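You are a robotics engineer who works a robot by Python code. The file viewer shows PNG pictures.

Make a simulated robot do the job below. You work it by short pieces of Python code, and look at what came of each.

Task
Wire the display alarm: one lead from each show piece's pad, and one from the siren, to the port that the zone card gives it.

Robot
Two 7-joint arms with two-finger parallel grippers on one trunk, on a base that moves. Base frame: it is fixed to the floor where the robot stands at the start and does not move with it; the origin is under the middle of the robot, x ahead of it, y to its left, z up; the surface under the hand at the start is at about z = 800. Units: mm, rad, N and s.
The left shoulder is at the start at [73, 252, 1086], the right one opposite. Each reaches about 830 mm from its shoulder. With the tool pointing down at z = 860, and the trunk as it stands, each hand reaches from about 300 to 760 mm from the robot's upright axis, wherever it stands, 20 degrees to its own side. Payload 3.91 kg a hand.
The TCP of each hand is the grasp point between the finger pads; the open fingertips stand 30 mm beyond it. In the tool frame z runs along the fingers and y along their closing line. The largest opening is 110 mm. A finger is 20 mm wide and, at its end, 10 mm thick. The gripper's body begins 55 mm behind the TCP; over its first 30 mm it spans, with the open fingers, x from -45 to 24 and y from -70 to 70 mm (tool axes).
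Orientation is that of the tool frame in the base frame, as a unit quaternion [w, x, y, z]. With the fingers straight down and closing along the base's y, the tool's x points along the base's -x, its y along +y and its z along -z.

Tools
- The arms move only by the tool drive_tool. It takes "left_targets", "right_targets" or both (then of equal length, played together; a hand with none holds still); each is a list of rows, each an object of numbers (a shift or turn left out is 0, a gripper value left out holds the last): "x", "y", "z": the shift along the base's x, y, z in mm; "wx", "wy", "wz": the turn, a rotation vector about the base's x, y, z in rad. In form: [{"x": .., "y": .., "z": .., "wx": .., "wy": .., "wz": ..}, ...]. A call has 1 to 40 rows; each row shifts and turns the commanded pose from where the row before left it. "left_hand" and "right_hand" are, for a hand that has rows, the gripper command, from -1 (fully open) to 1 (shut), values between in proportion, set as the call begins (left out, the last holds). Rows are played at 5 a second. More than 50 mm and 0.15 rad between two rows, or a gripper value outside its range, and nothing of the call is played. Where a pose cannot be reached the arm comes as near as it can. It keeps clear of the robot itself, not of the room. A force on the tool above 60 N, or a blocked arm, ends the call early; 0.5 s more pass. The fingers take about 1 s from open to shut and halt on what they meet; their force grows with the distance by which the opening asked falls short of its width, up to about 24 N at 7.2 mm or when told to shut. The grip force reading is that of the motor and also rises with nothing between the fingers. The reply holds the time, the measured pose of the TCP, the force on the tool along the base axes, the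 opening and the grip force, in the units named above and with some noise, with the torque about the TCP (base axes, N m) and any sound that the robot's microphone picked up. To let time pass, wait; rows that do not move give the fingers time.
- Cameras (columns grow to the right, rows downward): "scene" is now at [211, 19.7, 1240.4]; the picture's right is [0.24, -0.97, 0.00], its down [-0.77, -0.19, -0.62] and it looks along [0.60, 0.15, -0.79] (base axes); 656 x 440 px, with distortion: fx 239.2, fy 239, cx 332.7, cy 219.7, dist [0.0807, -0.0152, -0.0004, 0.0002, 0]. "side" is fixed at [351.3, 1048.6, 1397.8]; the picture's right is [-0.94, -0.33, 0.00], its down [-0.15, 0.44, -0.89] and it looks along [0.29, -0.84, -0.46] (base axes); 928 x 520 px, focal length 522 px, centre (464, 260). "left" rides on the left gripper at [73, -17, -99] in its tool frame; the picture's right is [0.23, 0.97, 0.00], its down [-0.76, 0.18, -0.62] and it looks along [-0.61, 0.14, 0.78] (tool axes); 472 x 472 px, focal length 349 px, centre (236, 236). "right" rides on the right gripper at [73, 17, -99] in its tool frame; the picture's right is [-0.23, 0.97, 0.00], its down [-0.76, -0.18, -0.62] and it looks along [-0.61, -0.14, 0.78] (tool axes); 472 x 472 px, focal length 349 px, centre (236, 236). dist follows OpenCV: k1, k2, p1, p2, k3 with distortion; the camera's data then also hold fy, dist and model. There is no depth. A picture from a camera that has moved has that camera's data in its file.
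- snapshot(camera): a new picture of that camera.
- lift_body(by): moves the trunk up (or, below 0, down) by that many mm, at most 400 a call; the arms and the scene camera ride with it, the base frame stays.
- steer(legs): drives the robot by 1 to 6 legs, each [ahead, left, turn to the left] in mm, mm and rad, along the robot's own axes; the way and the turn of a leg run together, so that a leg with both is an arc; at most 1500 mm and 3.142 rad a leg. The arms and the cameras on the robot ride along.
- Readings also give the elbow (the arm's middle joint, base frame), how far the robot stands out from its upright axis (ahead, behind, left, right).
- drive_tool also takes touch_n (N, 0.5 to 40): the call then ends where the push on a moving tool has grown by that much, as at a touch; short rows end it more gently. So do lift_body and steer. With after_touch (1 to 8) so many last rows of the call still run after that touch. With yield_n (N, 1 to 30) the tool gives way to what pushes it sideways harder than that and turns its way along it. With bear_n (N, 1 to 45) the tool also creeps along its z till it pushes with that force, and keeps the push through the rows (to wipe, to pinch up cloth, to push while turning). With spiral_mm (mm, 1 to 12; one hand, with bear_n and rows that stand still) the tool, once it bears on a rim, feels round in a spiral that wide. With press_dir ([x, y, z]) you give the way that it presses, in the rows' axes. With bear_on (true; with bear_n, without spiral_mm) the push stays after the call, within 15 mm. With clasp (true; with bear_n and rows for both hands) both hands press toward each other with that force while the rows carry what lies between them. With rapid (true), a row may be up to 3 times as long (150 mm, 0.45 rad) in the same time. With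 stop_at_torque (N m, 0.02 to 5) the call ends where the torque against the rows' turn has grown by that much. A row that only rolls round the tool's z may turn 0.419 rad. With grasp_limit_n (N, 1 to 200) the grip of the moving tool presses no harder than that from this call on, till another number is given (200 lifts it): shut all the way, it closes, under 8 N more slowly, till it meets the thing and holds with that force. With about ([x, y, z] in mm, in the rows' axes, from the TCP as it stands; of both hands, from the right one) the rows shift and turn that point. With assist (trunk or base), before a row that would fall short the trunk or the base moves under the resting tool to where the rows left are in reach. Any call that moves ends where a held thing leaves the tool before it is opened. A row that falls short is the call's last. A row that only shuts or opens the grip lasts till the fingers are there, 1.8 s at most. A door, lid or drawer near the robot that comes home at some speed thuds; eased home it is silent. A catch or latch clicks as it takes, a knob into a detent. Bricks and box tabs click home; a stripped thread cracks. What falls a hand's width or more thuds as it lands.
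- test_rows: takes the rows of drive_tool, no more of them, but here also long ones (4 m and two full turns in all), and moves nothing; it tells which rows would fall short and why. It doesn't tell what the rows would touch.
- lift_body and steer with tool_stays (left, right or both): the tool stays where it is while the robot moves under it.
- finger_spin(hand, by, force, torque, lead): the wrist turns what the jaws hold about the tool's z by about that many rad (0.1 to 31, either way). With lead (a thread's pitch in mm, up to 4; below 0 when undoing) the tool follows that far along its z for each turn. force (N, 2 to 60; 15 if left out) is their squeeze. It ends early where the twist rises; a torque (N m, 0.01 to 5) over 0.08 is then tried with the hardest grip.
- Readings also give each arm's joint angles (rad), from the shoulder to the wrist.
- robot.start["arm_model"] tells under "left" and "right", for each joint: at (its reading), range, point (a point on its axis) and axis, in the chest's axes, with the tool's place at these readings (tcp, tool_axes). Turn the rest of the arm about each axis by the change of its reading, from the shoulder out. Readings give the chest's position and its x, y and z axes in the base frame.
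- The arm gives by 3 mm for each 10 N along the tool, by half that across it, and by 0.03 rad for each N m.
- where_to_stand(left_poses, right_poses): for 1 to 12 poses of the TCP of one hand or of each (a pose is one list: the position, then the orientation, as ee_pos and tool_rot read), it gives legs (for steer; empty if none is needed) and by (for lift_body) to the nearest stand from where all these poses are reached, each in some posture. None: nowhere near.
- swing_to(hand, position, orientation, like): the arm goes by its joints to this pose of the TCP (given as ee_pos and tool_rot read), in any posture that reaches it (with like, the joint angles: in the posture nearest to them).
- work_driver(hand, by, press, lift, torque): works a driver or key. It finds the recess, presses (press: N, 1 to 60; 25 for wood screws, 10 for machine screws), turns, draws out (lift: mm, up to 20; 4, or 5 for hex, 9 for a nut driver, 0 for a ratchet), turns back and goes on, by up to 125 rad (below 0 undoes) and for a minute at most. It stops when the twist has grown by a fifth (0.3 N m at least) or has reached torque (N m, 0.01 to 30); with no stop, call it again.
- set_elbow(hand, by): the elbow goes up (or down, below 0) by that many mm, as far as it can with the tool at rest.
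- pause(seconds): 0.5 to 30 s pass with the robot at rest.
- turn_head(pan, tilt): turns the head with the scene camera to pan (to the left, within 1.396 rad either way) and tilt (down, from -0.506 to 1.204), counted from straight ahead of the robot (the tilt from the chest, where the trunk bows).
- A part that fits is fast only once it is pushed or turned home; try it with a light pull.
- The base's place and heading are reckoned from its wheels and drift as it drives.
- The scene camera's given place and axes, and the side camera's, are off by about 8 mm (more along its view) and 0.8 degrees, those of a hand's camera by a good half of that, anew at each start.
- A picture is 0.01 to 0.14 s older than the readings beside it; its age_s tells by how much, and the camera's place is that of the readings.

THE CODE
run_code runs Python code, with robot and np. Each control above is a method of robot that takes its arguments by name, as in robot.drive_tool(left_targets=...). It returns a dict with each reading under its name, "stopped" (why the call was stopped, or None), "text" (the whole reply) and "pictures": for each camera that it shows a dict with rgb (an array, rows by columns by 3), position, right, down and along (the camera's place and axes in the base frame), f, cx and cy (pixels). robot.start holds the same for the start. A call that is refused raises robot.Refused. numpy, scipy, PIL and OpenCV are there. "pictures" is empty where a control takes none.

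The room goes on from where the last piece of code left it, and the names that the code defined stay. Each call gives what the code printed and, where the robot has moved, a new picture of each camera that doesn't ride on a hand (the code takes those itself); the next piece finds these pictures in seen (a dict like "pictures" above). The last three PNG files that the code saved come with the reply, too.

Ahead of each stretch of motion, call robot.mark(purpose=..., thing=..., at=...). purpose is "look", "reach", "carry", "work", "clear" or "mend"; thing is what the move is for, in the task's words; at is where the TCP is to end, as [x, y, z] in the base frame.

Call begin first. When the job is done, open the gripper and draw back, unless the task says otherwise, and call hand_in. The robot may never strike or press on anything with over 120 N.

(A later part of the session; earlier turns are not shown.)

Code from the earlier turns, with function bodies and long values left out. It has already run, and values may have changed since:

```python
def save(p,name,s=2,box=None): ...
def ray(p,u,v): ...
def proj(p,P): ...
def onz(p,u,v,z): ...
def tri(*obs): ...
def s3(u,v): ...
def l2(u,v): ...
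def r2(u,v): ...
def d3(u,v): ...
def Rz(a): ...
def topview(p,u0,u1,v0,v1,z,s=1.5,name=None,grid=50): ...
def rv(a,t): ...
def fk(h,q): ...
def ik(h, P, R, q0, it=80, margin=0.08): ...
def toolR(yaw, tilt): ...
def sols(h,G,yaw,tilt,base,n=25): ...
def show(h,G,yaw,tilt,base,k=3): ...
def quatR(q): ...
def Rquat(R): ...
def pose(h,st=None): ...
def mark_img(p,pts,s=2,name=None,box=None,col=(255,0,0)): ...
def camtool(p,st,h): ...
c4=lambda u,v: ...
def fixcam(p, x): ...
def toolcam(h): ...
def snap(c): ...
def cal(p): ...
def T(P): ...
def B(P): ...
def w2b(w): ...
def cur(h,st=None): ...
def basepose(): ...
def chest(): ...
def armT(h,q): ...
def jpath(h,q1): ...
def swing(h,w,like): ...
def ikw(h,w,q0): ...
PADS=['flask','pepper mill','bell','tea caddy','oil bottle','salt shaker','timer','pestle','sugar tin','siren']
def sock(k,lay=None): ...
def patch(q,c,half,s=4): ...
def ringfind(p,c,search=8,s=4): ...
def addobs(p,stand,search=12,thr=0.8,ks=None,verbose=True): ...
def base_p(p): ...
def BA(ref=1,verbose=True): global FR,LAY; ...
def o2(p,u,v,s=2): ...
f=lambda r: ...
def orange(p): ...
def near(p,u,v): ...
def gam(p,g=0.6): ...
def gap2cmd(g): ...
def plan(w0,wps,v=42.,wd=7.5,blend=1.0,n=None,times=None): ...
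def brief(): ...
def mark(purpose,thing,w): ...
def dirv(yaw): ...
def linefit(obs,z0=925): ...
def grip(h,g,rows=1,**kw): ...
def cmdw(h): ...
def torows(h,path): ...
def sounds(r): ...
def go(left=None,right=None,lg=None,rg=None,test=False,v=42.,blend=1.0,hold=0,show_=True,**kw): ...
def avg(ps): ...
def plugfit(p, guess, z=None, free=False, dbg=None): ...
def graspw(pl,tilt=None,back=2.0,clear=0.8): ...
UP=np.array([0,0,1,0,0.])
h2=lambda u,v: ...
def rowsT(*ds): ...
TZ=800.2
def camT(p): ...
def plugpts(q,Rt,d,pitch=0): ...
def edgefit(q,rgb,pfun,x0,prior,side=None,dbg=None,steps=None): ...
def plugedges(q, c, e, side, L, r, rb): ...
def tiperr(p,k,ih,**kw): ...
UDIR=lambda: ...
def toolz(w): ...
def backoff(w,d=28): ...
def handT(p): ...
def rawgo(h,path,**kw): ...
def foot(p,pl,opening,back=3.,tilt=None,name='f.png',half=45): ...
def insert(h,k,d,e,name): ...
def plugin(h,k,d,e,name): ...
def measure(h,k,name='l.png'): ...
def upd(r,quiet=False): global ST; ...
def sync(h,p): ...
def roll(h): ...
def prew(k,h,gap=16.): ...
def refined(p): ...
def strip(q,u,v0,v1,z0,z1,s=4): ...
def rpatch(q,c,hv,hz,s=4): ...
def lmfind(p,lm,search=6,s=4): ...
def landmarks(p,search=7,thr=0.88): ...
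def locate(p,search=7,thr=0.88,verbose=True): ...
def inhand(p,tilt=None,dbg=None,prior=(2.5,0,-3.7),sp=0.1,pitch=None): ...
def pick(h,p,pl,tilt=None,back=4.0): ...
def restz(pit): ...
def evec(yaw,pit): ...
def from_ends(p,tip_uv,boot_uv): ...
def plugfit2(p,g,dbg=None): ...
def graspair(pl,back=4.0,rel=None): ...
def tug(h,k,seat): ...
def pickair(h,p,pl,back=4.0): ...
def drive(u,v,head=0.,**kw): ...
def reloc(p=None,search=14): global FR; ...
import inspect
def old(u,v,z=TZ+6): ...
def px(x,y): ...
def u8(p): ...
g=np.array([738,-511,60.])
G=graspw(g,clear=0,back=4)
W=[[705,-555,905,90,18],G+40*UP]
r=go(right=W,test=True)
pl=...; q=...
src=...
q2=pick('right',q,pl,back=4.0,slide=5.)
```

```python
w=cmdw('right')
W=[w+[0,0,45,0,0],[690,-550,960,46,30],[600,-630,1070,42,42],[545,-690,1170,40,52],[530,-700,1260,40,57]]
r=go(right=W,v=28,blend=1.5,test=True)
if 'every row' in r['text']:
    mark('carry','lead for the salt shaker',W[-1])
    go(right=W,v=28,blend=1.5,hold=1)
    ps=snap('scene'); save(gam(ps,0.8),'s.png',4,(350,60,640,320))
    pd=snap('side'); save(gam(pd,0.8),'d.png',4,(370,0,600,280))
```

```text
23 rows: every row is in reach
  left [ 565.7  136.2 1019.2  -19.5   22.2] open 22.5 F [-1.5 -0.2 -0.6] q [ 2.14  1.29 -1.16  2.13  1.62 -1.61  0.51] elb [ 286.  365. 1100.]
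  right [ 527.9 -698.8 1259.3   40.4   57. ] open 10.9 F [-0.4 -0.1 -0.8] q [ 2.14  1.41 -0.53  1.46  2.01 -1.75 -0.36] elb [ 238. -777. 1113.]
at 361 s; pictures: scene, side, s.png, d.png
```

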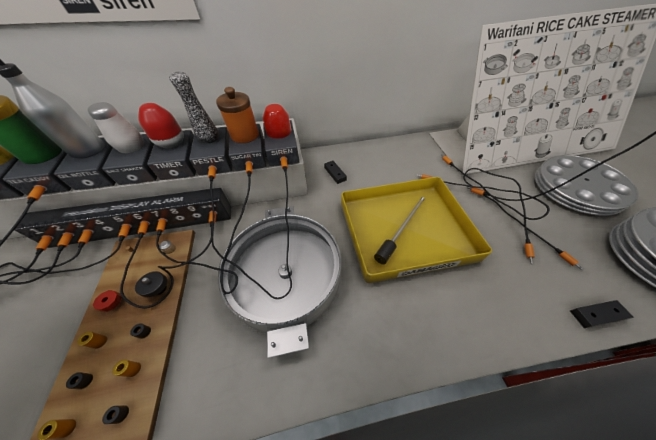

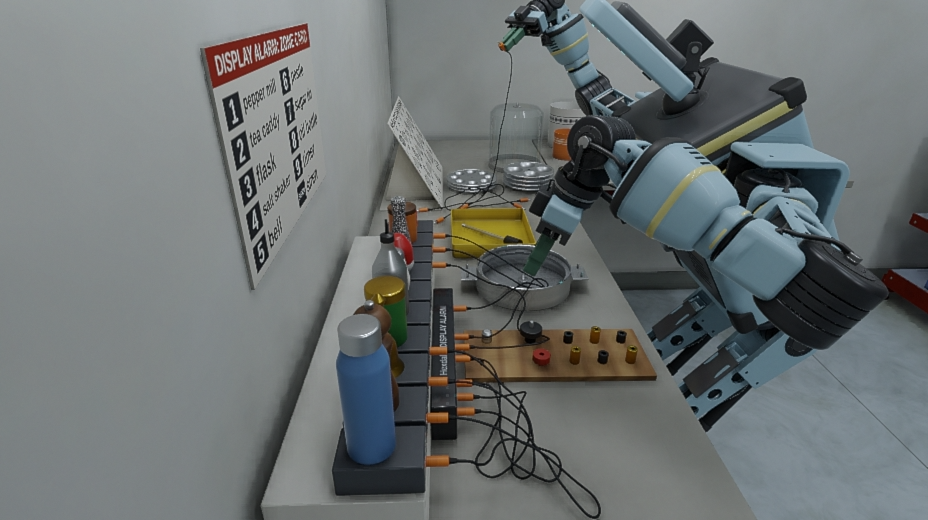

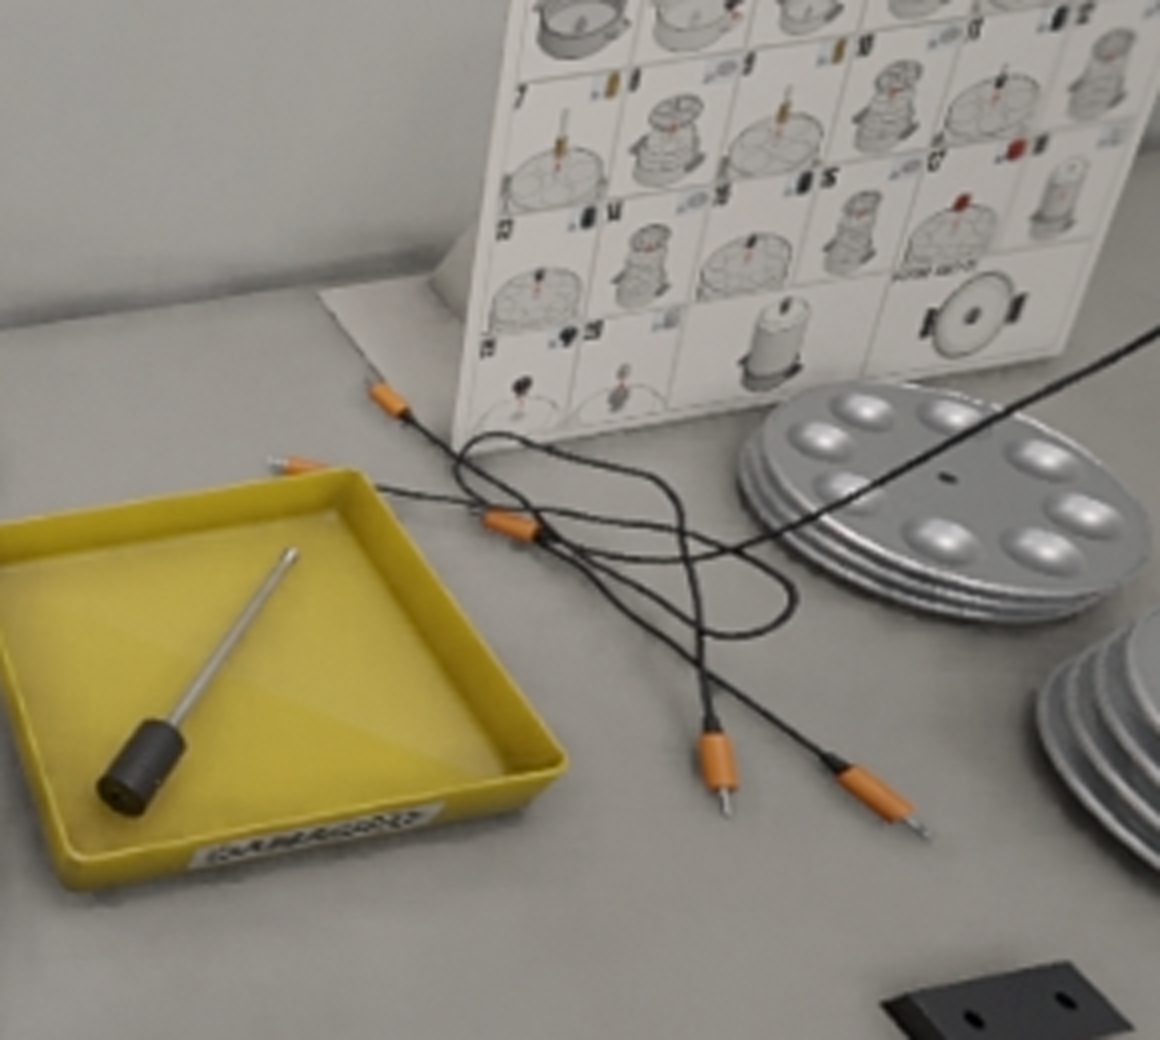

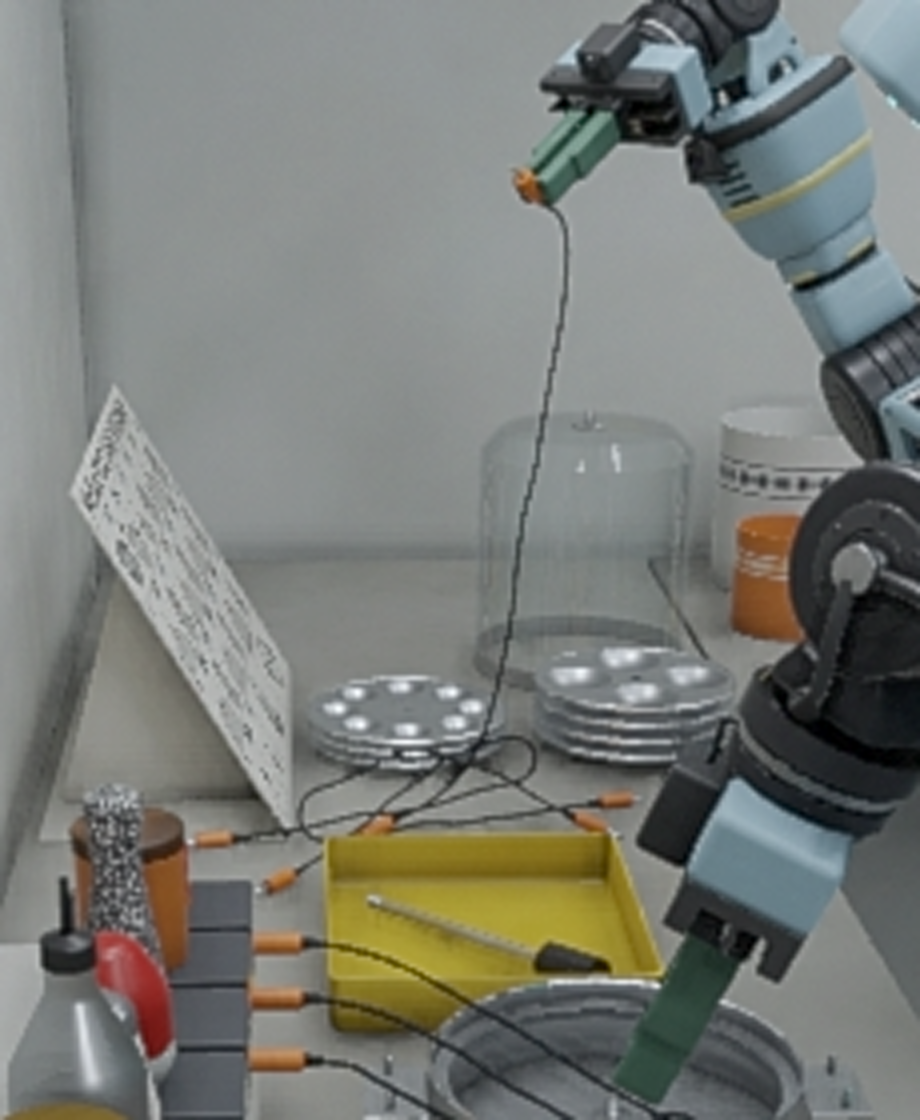

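```python
W=[[555,-675,1335,42,60],[590,-590,1400,45,62],[585,-520,1410,48,62]]
r=go(right=W,v=28,blend=1.5,test=True)
if 'every row' in r['text']:
    mark('carry','lead for the salt shaker',W[-1])
    go(right=W,v=28,blend=1.5,hold=2)
    ps=snap('scene'); save(gam(ps,0.8),'s.png',4,(350,60,640,320))
    pd=snap('side'); save(gam(pd,0.8),'d.png',4,(370,0,600,280))
```

```text
13 rows: every row is in reach
  left [ 565.9  136.2 1019.3  -19.5   22.2] open 22.5 F [-0.8  0.3 -1.2] q [ 2.15  1.29 -1.15  2.13  1.63 -1.61  0.51] elb [ 290.  366. 1100.]
  right [ 583.7 -520.5 1408.4   47.9   62. ] open 10.9 F [ 0.4 -0.7 -0.4] q [ 2.58  0.82 -0.65  1.24  1.78 -1.79 -0.07] elb [ 373. -684. 1216.]
at 365 s; pictures: scene, side, s.png, d.png
```

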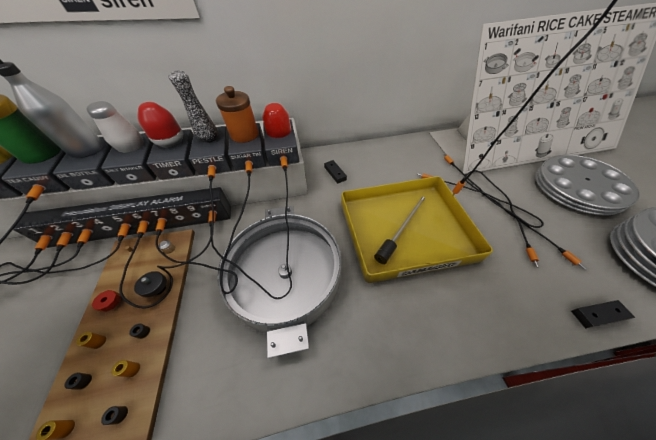

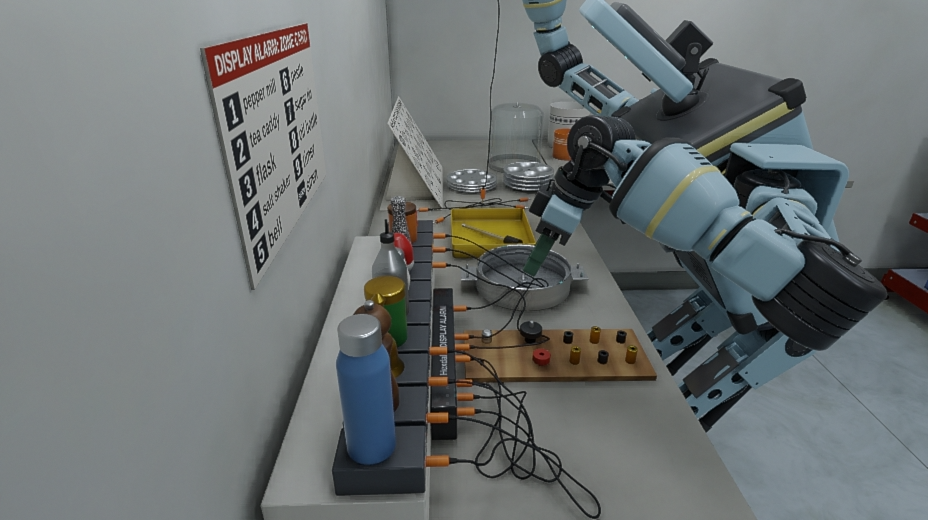

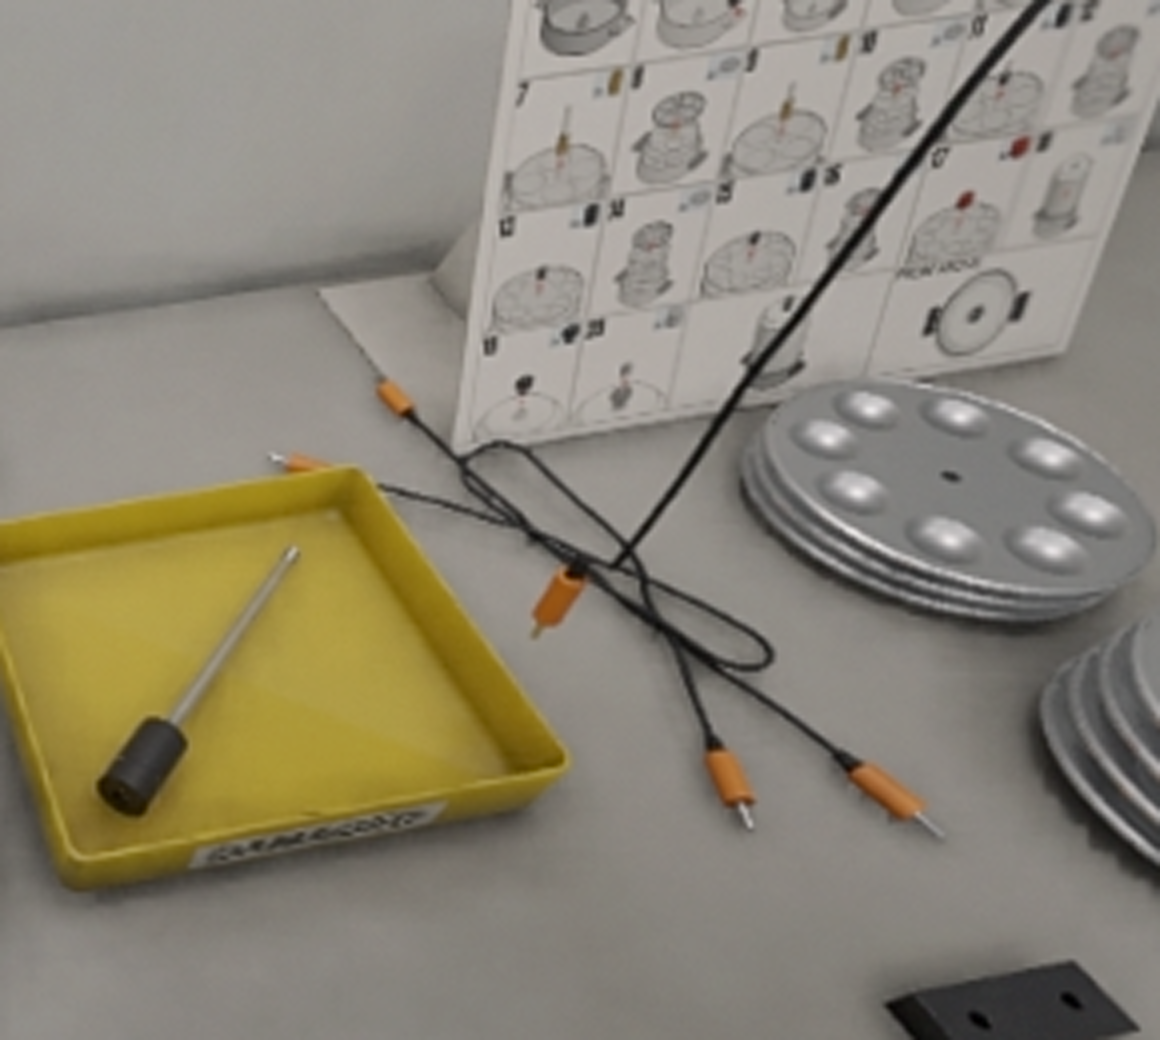

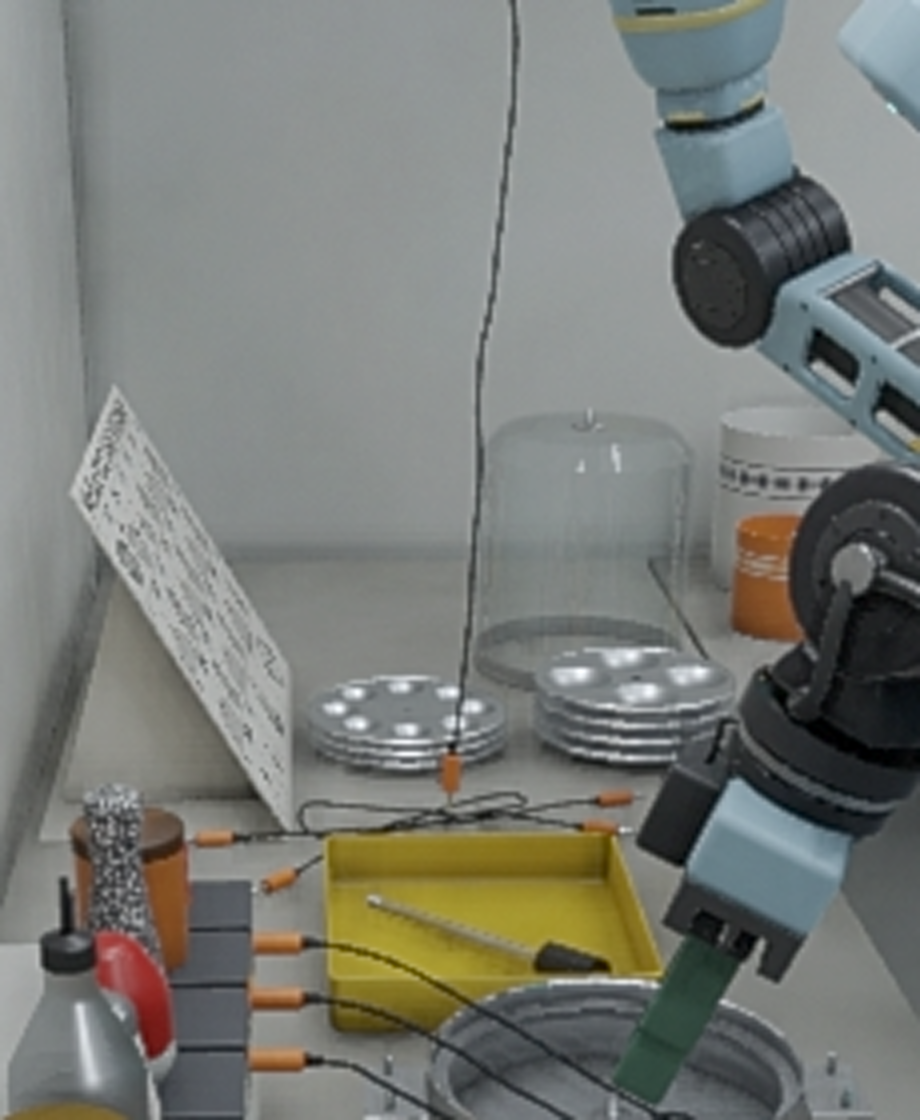

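```python
print(PADS if not isinstance(PADS,dict) else list(PADS))
SALT=[k for k in PADS if str(k).startswith('salt')][0]; OIL=[k for k in PADS if str(k).startswith('oil')][0]
b=basepose(); fb=np.array([12,100]); sh=np.r_[b[:2]-fb,0,0,0]
pw=prew(SALT,'right'); print(pw)
W0=[np.array([450,-110,1452,68,63.])+sh]
W1=[np.array(w,float)+sh for w in ([462,-50,1405,72,62],[470,-25,1345,72,58],[505,5,1265,60,50],[565,40,1160,35,38],[640,68,1010,8,25],pw+[-12,0,25,0,0],pw,pw+[36,0,0,0,0])]
print(W0); r=go(right=W0+W1,v=36,blend=1.5,test=True)
for yaw in (180,195,205,220,235): show('right',[440,-55,810],yaw,22,(12,100,0),k=4)
show('right',[676,158,836],0,22,(12,100,0),k=3)
```

```text
['flask', 'pepper mill', 'bell', 'tea caddy', 'oil bottle', 'salt shaker', 'timer', 'pestle', 'sugar tin', 'siren']
[679.7  75.9 920.4   0.   22. ]
[array([ 533.6, -410.3, 1452. ,   68. ,   63. ])]
26 rows: every row is in reach
right [440, -55, 810] 180 22 (12, 100, 0) 7
     [ 2.15  0.6  -1.85  1.77 -1.24  1.47  1.1 ] [ 364. -416. 1088.] 0.53
     [ 2.29  0.55 -2.04  1.77  2.01 -1.35 -2.09] [ 368. -404. 1125.] 0.52
     [ 2.07  0.62 -1.75  1.77  1.85 -1.54 -2.02] [ 362. -420. 1068.] 0.46
     [ 1.91  0.63 -1.54  1.77 -1.39  1.68  1.16] [ 355. -423. 1030.] 0.33
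right [440, -55, 810] 195 22 (12, 100, 0) 8
     [ 2.2   0.53 -1.93  1.76 -1.24  1.49  0.88] [ 374. -397. 1103.] 0.52
     [ 2.39  0.45 -2.18  1.76 -1.07  1.31  0.8 ] [ 377. -374. 1154.] 0.39
     [ 2.03  0.57 -1.69  1.76  1.78 -1.65 -2.21] [ 368. -406. 1057.] 0.36
     [ 2.52  0.34 -2.38  1.76  2.23 -1.16 -2.44] [ 376. -344. 1194.] 0.19
right [440, -55, 810] 205 22 (12, 100, 0) 4
     [ 2.26  0.48 -2.    1.77 -1.23  1.47  0.74] [ 379. -383. 1119.] 0.53
     [ 2.01  0.54 -1.68  1.76 -1.41  1.7   0.8 ] [ 372. -398. 1054.] 0.3
     [ 2.53  0.3  -2.39  1.76  2.21 -1.18 -2.56] [ 378. -331. 1198.] 0.18
     [ 1.77  0.53 -1.37  1.76 -1.57  1.92  0.82] [ 360. -396.  992.] 0.08
right [440, -55, 810] 220 22 (12, 100, 0) 5
     [ 2.24  0.45 -1.98  1.79 -1.31  1.53  0.56] [ 383. -373. 1116.] 0.48
     [ 2.4   0.37 -2.18  1.79 -1.17  1.36  0.5 ] [ 384. -350. 1161.] 0.38
     [ 2.55  0.24 -2.4   1.79  2.16 -1.18 -2.75] [ 379. -312. 1207.] 0.16
     [ 1.88  0.51 -1.52  1.79  1.58 -1.88 -2.54] [ 371. -388. 1019.] 0.13
right [440, -55, 810] 235 22 (12, 100, 0) 1
     [ 1.87  0.49 -1.52  1.83  1.5  -1.93 -2.74] [ 373. -381. 1015.] 0.08
right [676, 158, 836] 0 22 (12, 100, 0) 12
     [ 2.06 -0.1  -1.68  0.93  1.25 -1.27  1.1 ] [ 401. -189. 1067.] 0.3
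     [ 2.1  -0.11 -1.75  0.93 -1.82  1.24 -2.03] [ 401. -187. 1077.] 0.3
     [ 1.78 -0.15 -1.1   0.93 -2.46  1.53 -2.22] [ 385. -175.  993.] 0.25
at 369 s; pictures: scene, side
```

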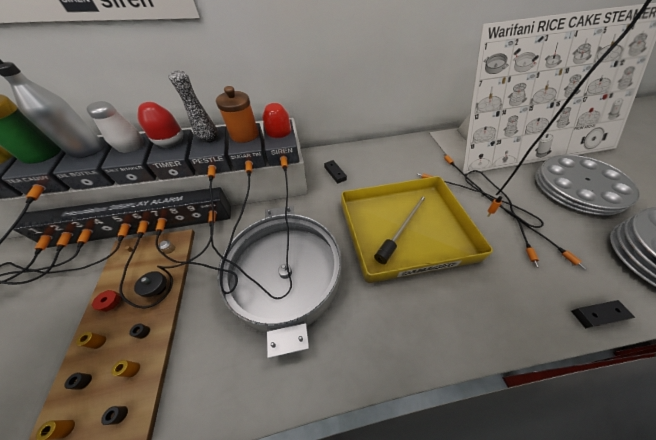

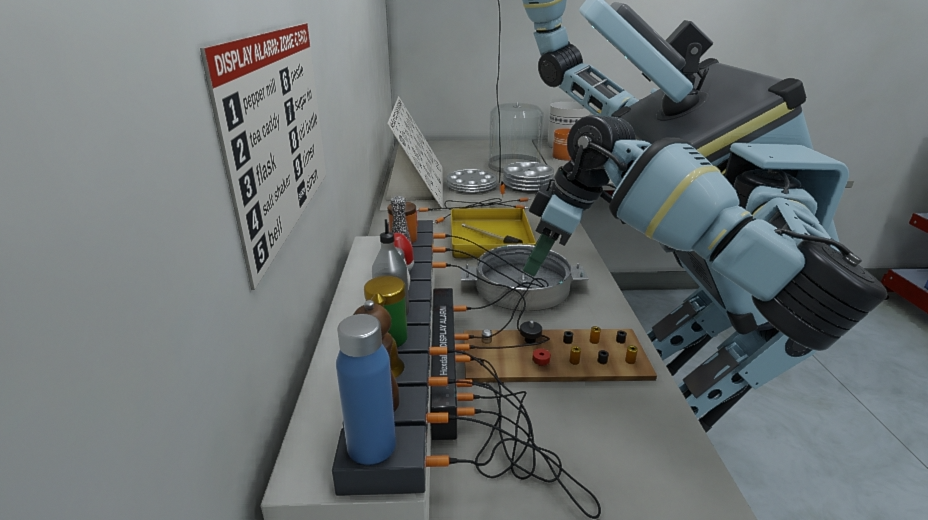

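```python
mark('carry','lead for the salt shaker',[450,-110,1452,68,63])
go(right=W0,v=24,blend=0.7)
drive(12,100); reloc(); brief()
def orange(p,box):
    im=p['rgb'].astype(np.float32); x0,y0,x1,y1=box; c=im[y0:y1,x0:x1]; m=(c[...,0]>c[...,1]*1.35)&(c[...,1]>c[...,2]*1.35)&(c[...,0]>60)
    ys,xs=np.nonzero(m); return (xs.mean()+x0,ys.mean()+y0,len(xs)) if len(xs) else None
ps=snap('scene'); save(gam(ps,0.8),'s.png',2)
```

```text
left [ 566.   136.3 1019.1  -19.5   22.2] open 22.5 F [0.8 0.2 1.1] q [ 2.14  1.29 -1.15  2.13  1.63 -1.61  0.51] elb [ 290.  366. 1100.]
  right [ 534.6 -409.4 1452.5   68.1   63.2] open 10.9 F [ 0.2 -0.3 -0.7] q [ 2.65  0.61 -0.59  1.17  1.96 -1.8  -0.06] elb [ 401. -628. 1250.]
base [ 11.8 105.8   0.1] t 374.9
reloc 6 [-0.5 -0.5 -1.2 -0.1] rms 0.04 base [ 12.3 106.    0.1]
  left [ 479.1  444.3 1020.1  -19.5   22.2] open 22.5 F [-0.6 -0.3  0.6] q [ 2.14  1.29 -1.15  2.13  1.63 -1.61  0.51] elb [ 206.  671. 1100.]
  right [ 449.1 -102.7 1451.    68.2   63.1] open 10.9 F [-0.2 -0.5 -0.2] q [ 2.65  0.61 -0.6   1.17  1.96 -1.8  -0.06] elb [ 317. -320. 1251.]
at 375 s; pictures: scene, side, s.png
```

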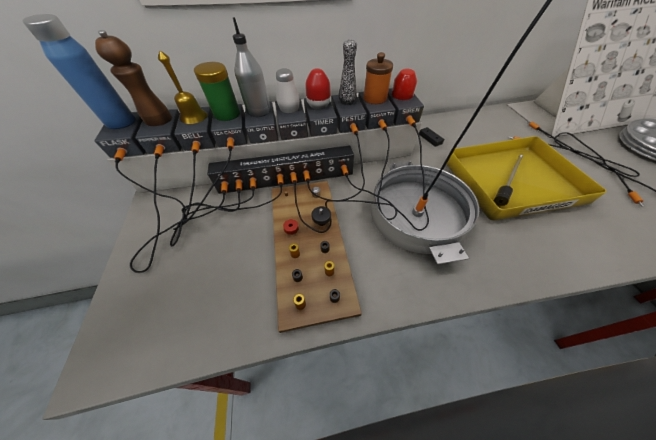

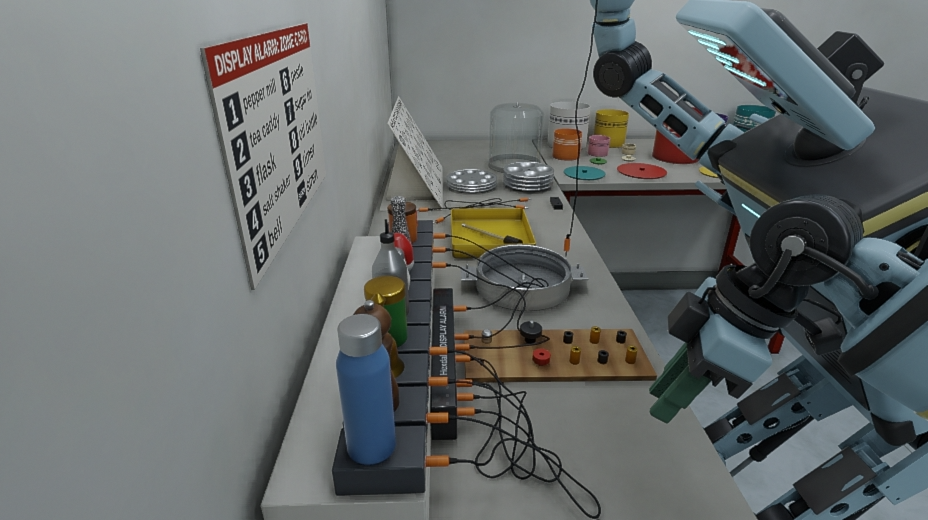

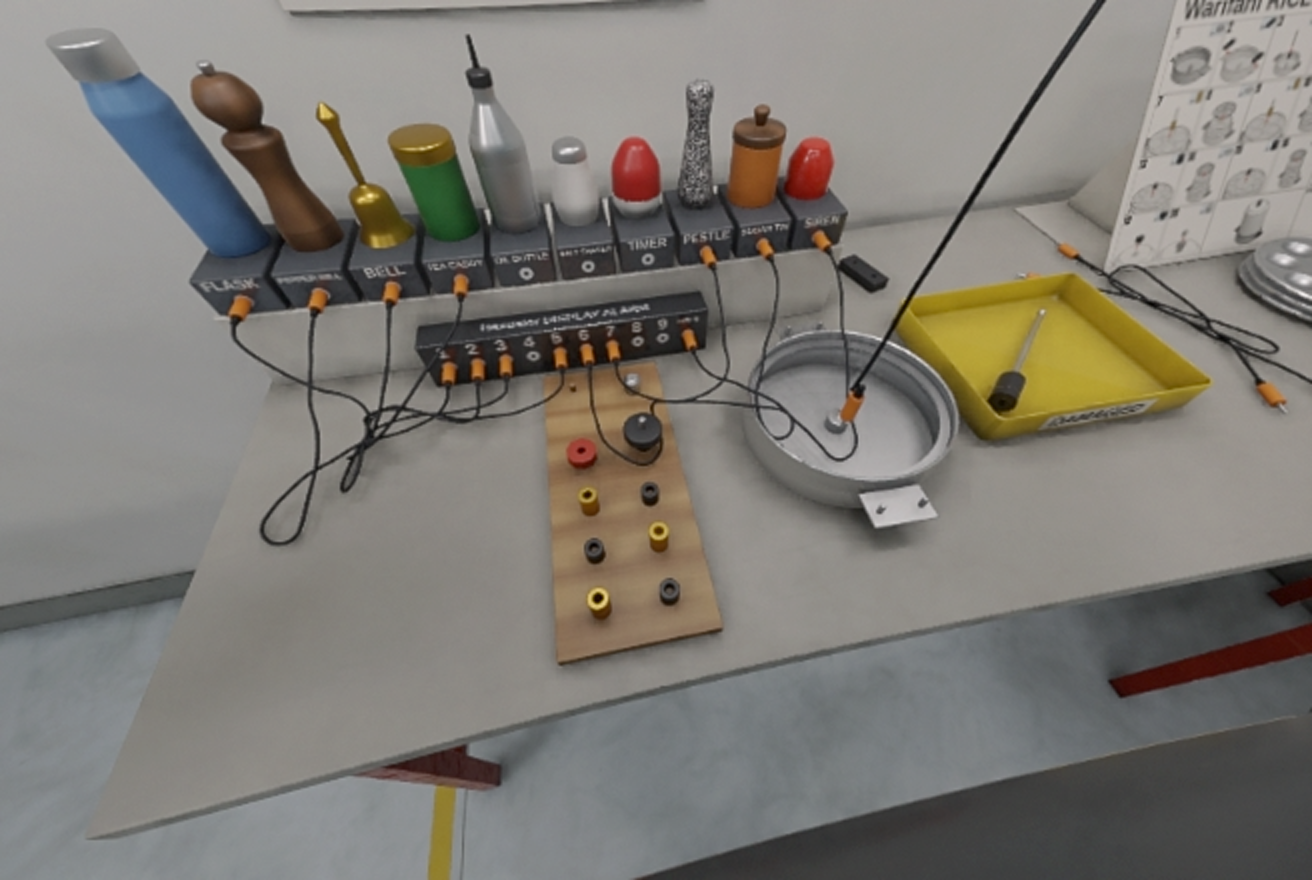

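```python
import time
def swingpts(n=10,box=(385,165,470,250),z=922,dt=0.12):
    out=[]
    for i in range(n):
        r=robot.snapshot(camera='scene'); p=r['pictures']['scene'] if 'pictures' in r else r; o=orange(p,box)
        if o: out.append(np.r_[r.get('t',0),T(onz(cal(p),o[0],o[1],z))[:2],o[2]])
        time.sleep(dt)
    return np.array(out)
S=swingpts(12); print(S)
```

```text
Traceback (most recent call last):
  File "code125", line 9, in <module>
    S=swingpts(12); print(S)
  File "code125", line 6, in swingpts
    if o: out.append(np.r_[r.get('t',0),T(onz(cal(p),o[0],o[1],z))[:2],o[2]])
                                              ~~~^^^
  File "code10", line 6, in cal
    c=p['cam']; q=dict(p)
      ~^^^^^^^
KeyError: 'cam'
at 379 s; pictures: none, as the robot has not moved
```

```python
def swingpts(n=10,box=(385,165,470,250),z=922,dt=0.1):
    out=[]
    for i in range(n):
        p=snap('scene'); o=orange(p,box)
        if o: out.append(np.r_[time.time()%1000,T(onz(cal(p),o[0],o[1],z))[:2],o[2]])
        time.sleep(dt)
    return np.array(out)
S=swingpts(12); print(S)
```

```text
[[ 271.5  444.9 -122.7   96. ]
 [ 273.2  434.4 -141.7   99. ]
 [ 274.8  430.7 -161.5  114. ]
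 [ 276.5  434.6 -167.4  110. ]
 [ 277.9  444.2 -154.7   98. ]
 [ 279.3  449.9 -140.2   96. ]
 [ 280.9  449.2 -133.5   96. ]
 [ 282.3  445.8 -135.9   96. ]
 [ 284.2  442.3 -140.9   94. ]
 [ 285.9  441.8 -142.9   94. ]
 [ 286.6  441.7 -142.8   95. ]
 [ 287.3  441.7 -142.8   95. ]]
at 385 s; pictures: none, as the robot has not moved
```

```python
pw=prew(SALT,'right')
W1=[[425,-45,1440,80,62],[408,-10,1400,85,60],[410,-5,1345,85,58],[455,5,1280,72,52],[545,30,1170,40,38],[640,66,1010,8,25],pw+[-12,0,25,0,0],pw]
r=go(right=W1,v=24,blend=1.5,test=True)
pd=snap('side'); save(gam(pd,0.8),'d.png',3,(560,0,928,260))
```

```text
33 rows: every row is in reach
at 385 s; pictures: scene, side, d.png
```

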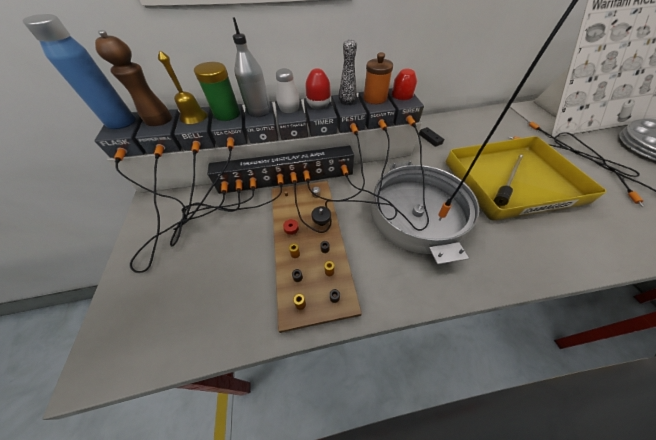

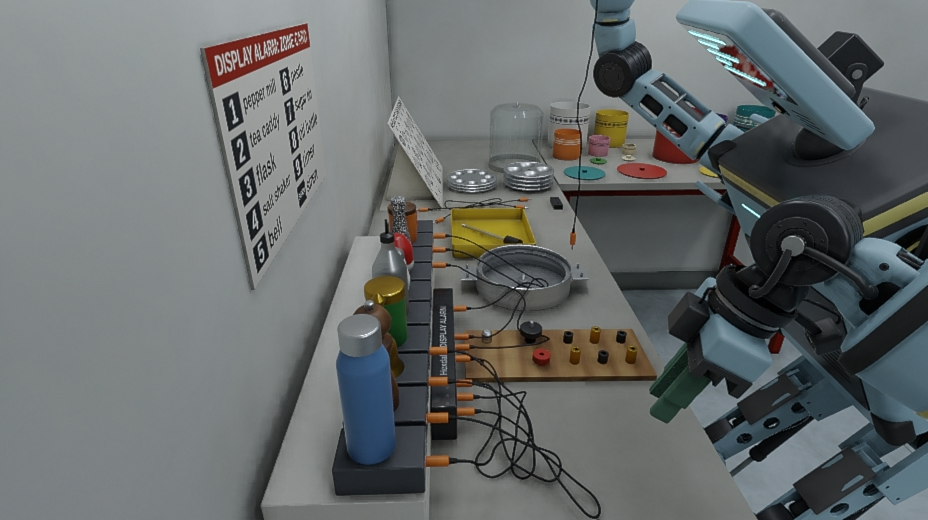

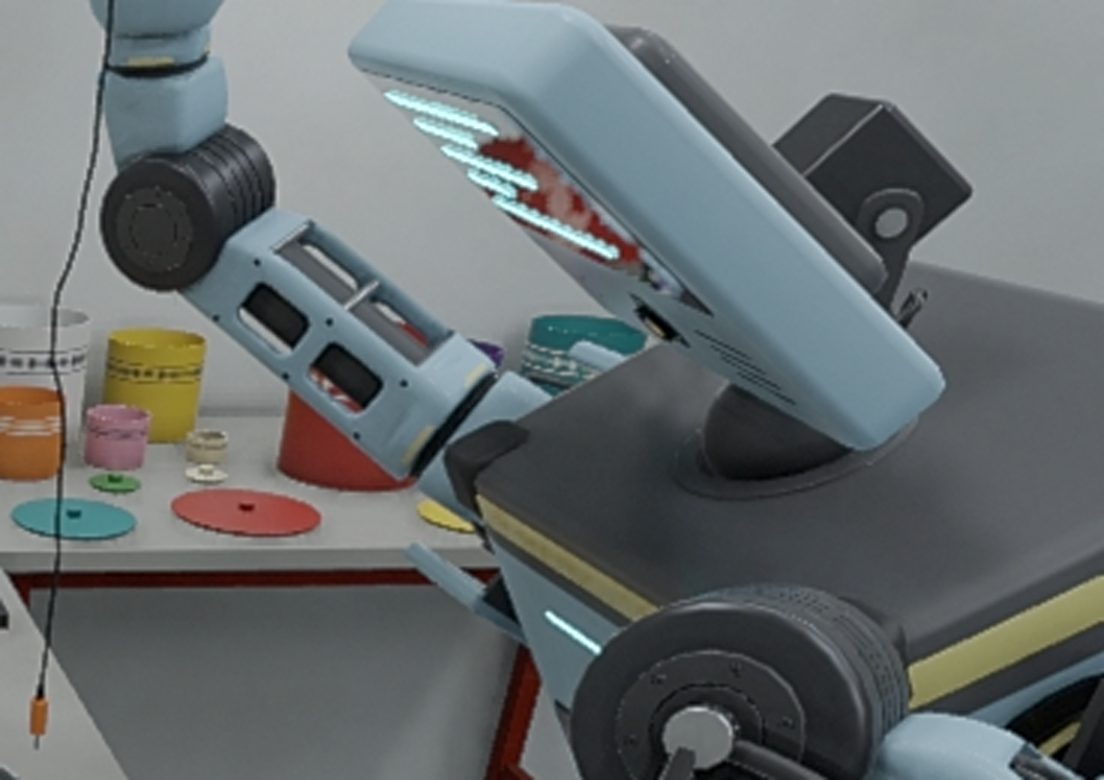

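```python
W1=[[430,-45,1440,80,62],[416,-10,1400,85,60],[418,-5,1345,85,58],[462,5,1280,72,52],[548,28,1170,40,38],[640,66,1010,8,25],pw+[-12,0,25,0,0],pw]
r=go(right=W1,v=24,blend=1.5,test=True)
if 'every row' in r['text']:
    mark('carry','lead for the salt shaker',pw)
    go(right=W1,v=24,blend=1.5,hold=1)
    d,e=measure('right',SALT)
```

```text
33 rows: every row is in reach
  left [ 479.   444.5 1020.1  -19.5   22.2] open 22.5 F [ 0.  -0.8  0.4] q [ 2.14  1.29 -1.16  2.13  1.62 -1.61  0.51] elb [ 200.  673. 1104.]
  right [679.5  75.3 921.7   0.1  22.1] open 10.9 F [-0.5  0.7 -0.3] q [ 2.05  0.17 -1.36  1.21  1.11 -1.53  1.  ] elb [ 416. -170. 1071.]
  in hand [ 4.18 -0.23 -3.67] pitch 0.8 tip [30.77 -0.23 -3.28] rms 0.23
  locate: [4, 8, 9, 'oil bottle', 'timer', ('d', 4), ('d', 5), ('d', 6), ('d', 8), ('d', 9), ('d', 10), ('time', -15), ('pest', 15)] shift [ 0.1  1.1 -0.9] turn [ 0.2 -0.   0. ] rms 0.31
  socket - tip [16.25 -0.29 -3.21] plug yaw, pitch [0.1 0.9]
at 392 s; pictures: scene, side, l.png
```

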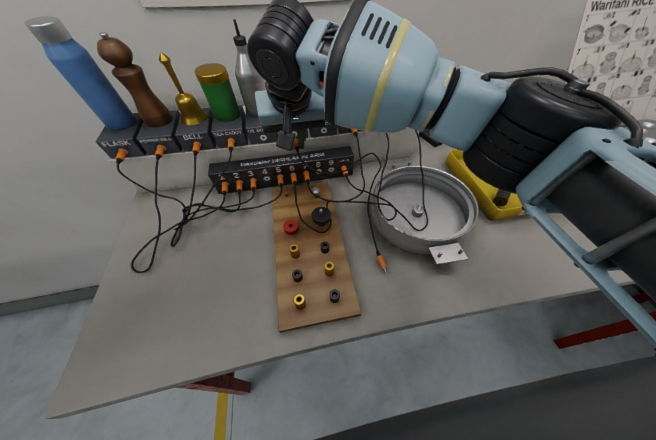

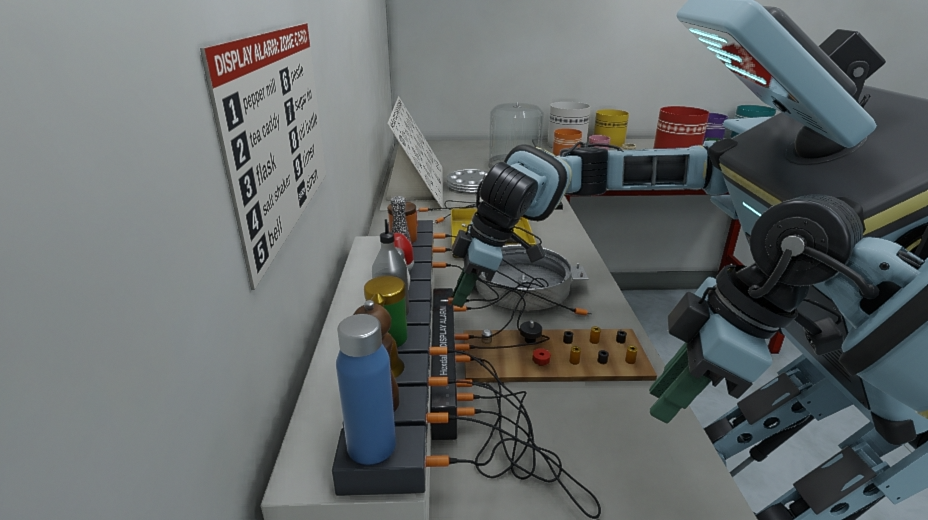

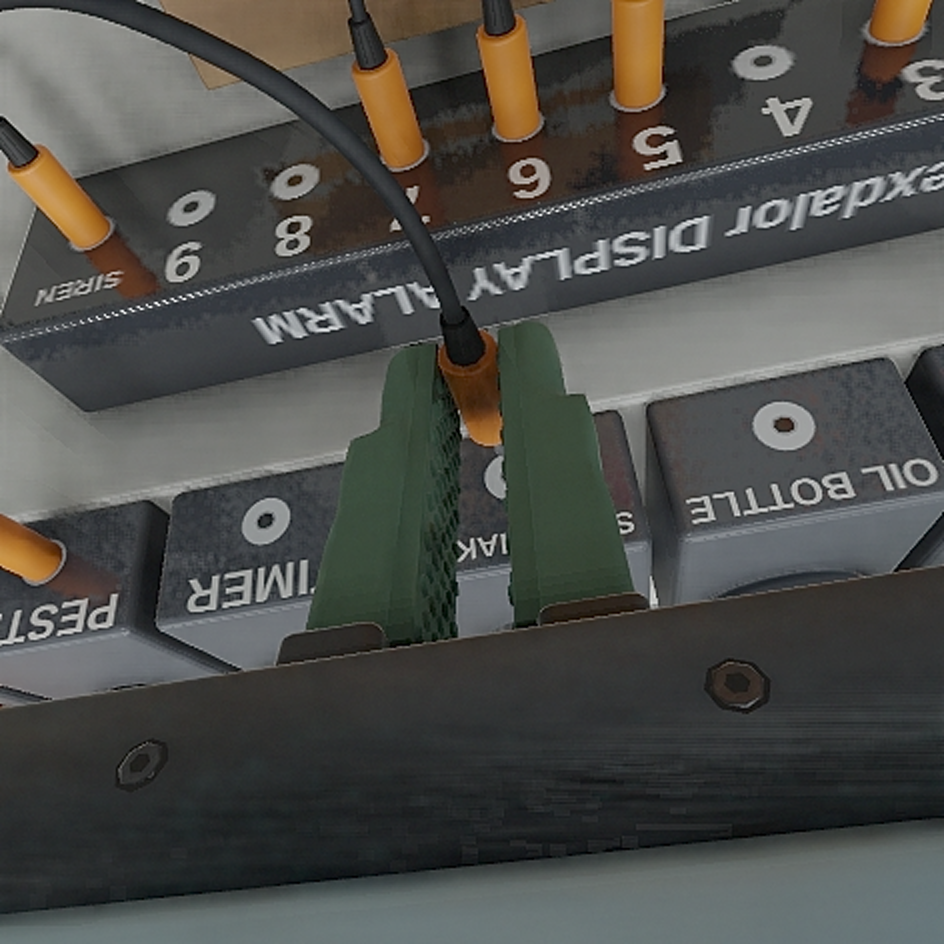

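```python
ok=plugin('right',SALT,d,e,'lead for the salt shaker')
ps=avg([snap('scene') for _ in range(4)]); save(gam(ps,0.8),'s.png',5,(270,120,450,300))
```

```text
stop: stopped in row 14 (right hand): the force on the tool changed by as much as was asked; the commanded pose now 
  > heard: snap
  short of seat by 1.6 F [-4.8 -0.6  1.8] t 395.2
  in hand [ 4.13 -0.27 -3.65] pitch 1.0 tip [30.73 -0.27 -3.2 ] rms 0.24
  socket - tip [-13.12  -0.06  -1.02] plug yaw, pitch [0.1 0.6]
  tug F [ 4.1 -0.1 -0.3]
  in hand [ 4.16 -0.27 -3.65] pitch 1.0 tip [30.76 -0.27 -3.17] rms 0.24
  socket - tip [-13.1   -0.05  -1.11] plug yaw, pitch [0.1 1.1]
SEATED salt shaker
at 396 s; pictures: scene, side, seat.png, s.png
```

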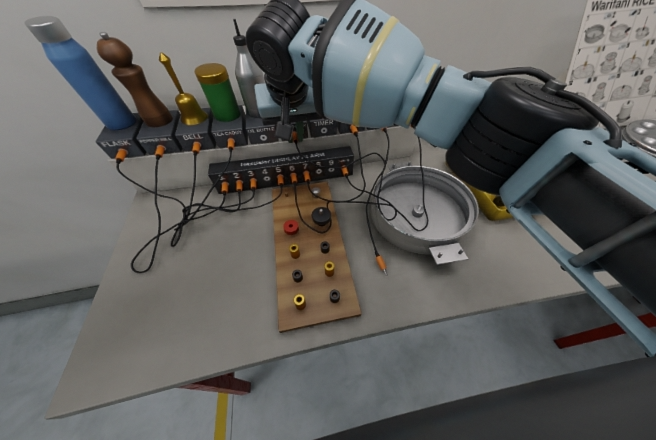

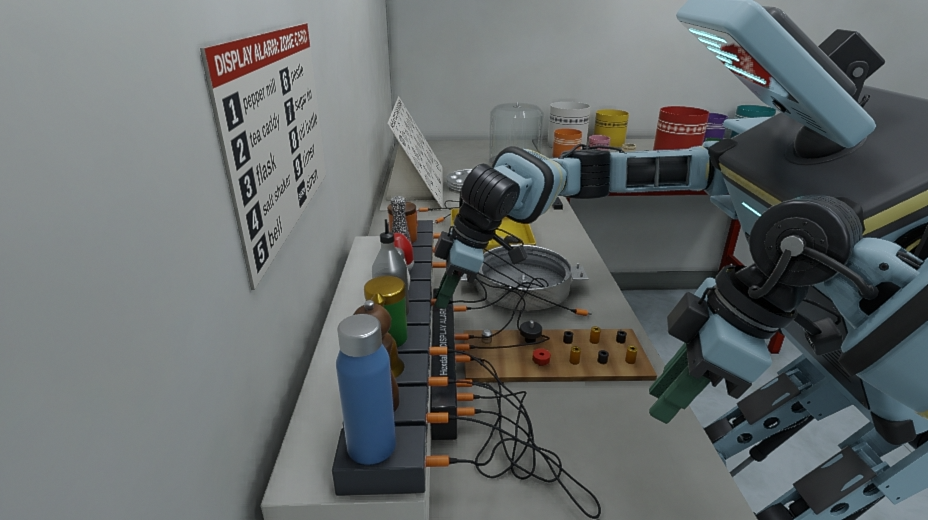

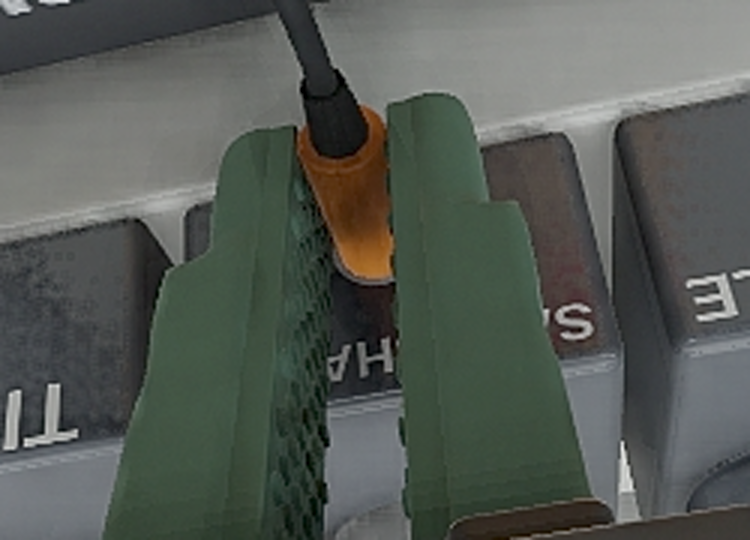

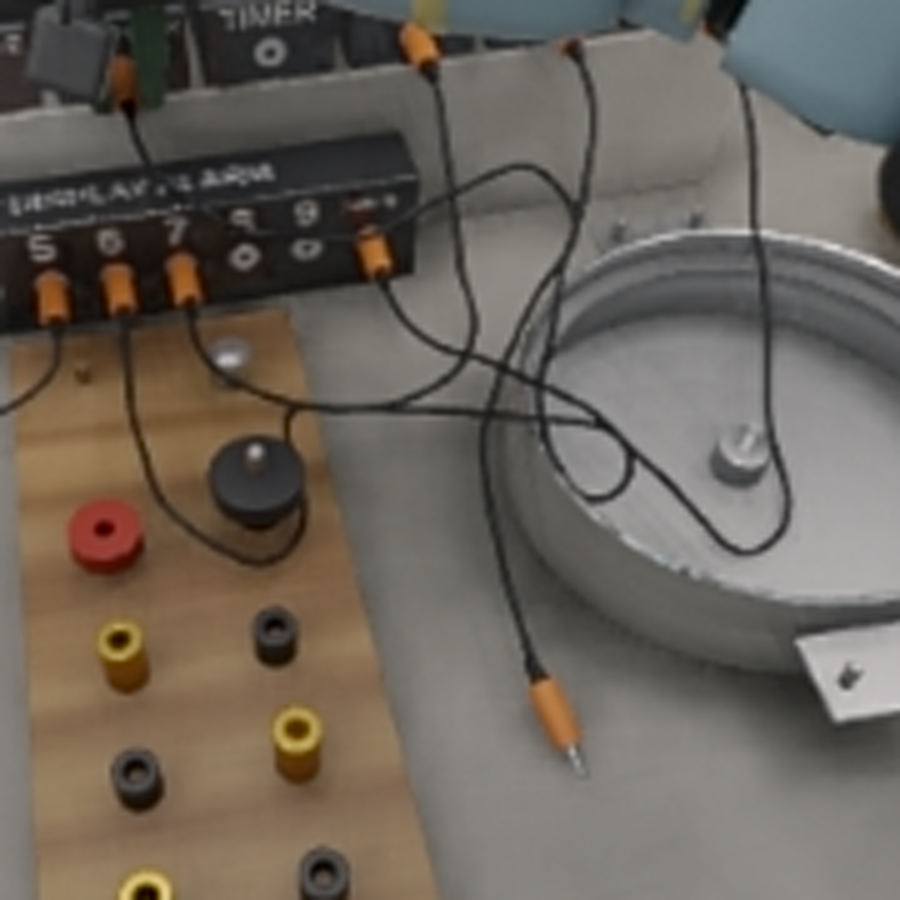

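```python
g0=from_ends(ps,(386.2,274.0),(375.7,251.0)); print(g0)
g=plugfit(ps,g0[:3]); print(g)
pd=avg([snap('side') for _ in range(4)]); save(gam(pd,0.7),'d.png',8,(520,280,610,330))
g=np.array(g,float); g[2]%=360
w=cmdw('right'); G=graspw(g,clear=0,back=4); print(w,G)
W=[backoff(w,45),[650,60,1000,20,24],[540,0,985,105,22],G+[25,10,95,-15,0],G+36*UP]
r=go(right=W,test=True)
```

```text
[ 422.9  -44.6 -163.2  -32.4]
  plug [ 426.87  -47.22 -176.14    5.42   25.72] rms 0.29
[ 426.9  -47.2 -176.1]
[706.2  75.3 921.5   0.   22. ] [430.9 -46.9 809.5 183.9  22. ]
28 rows: every row is in reach
at 396 s; pictures: scene, side, d.png
```

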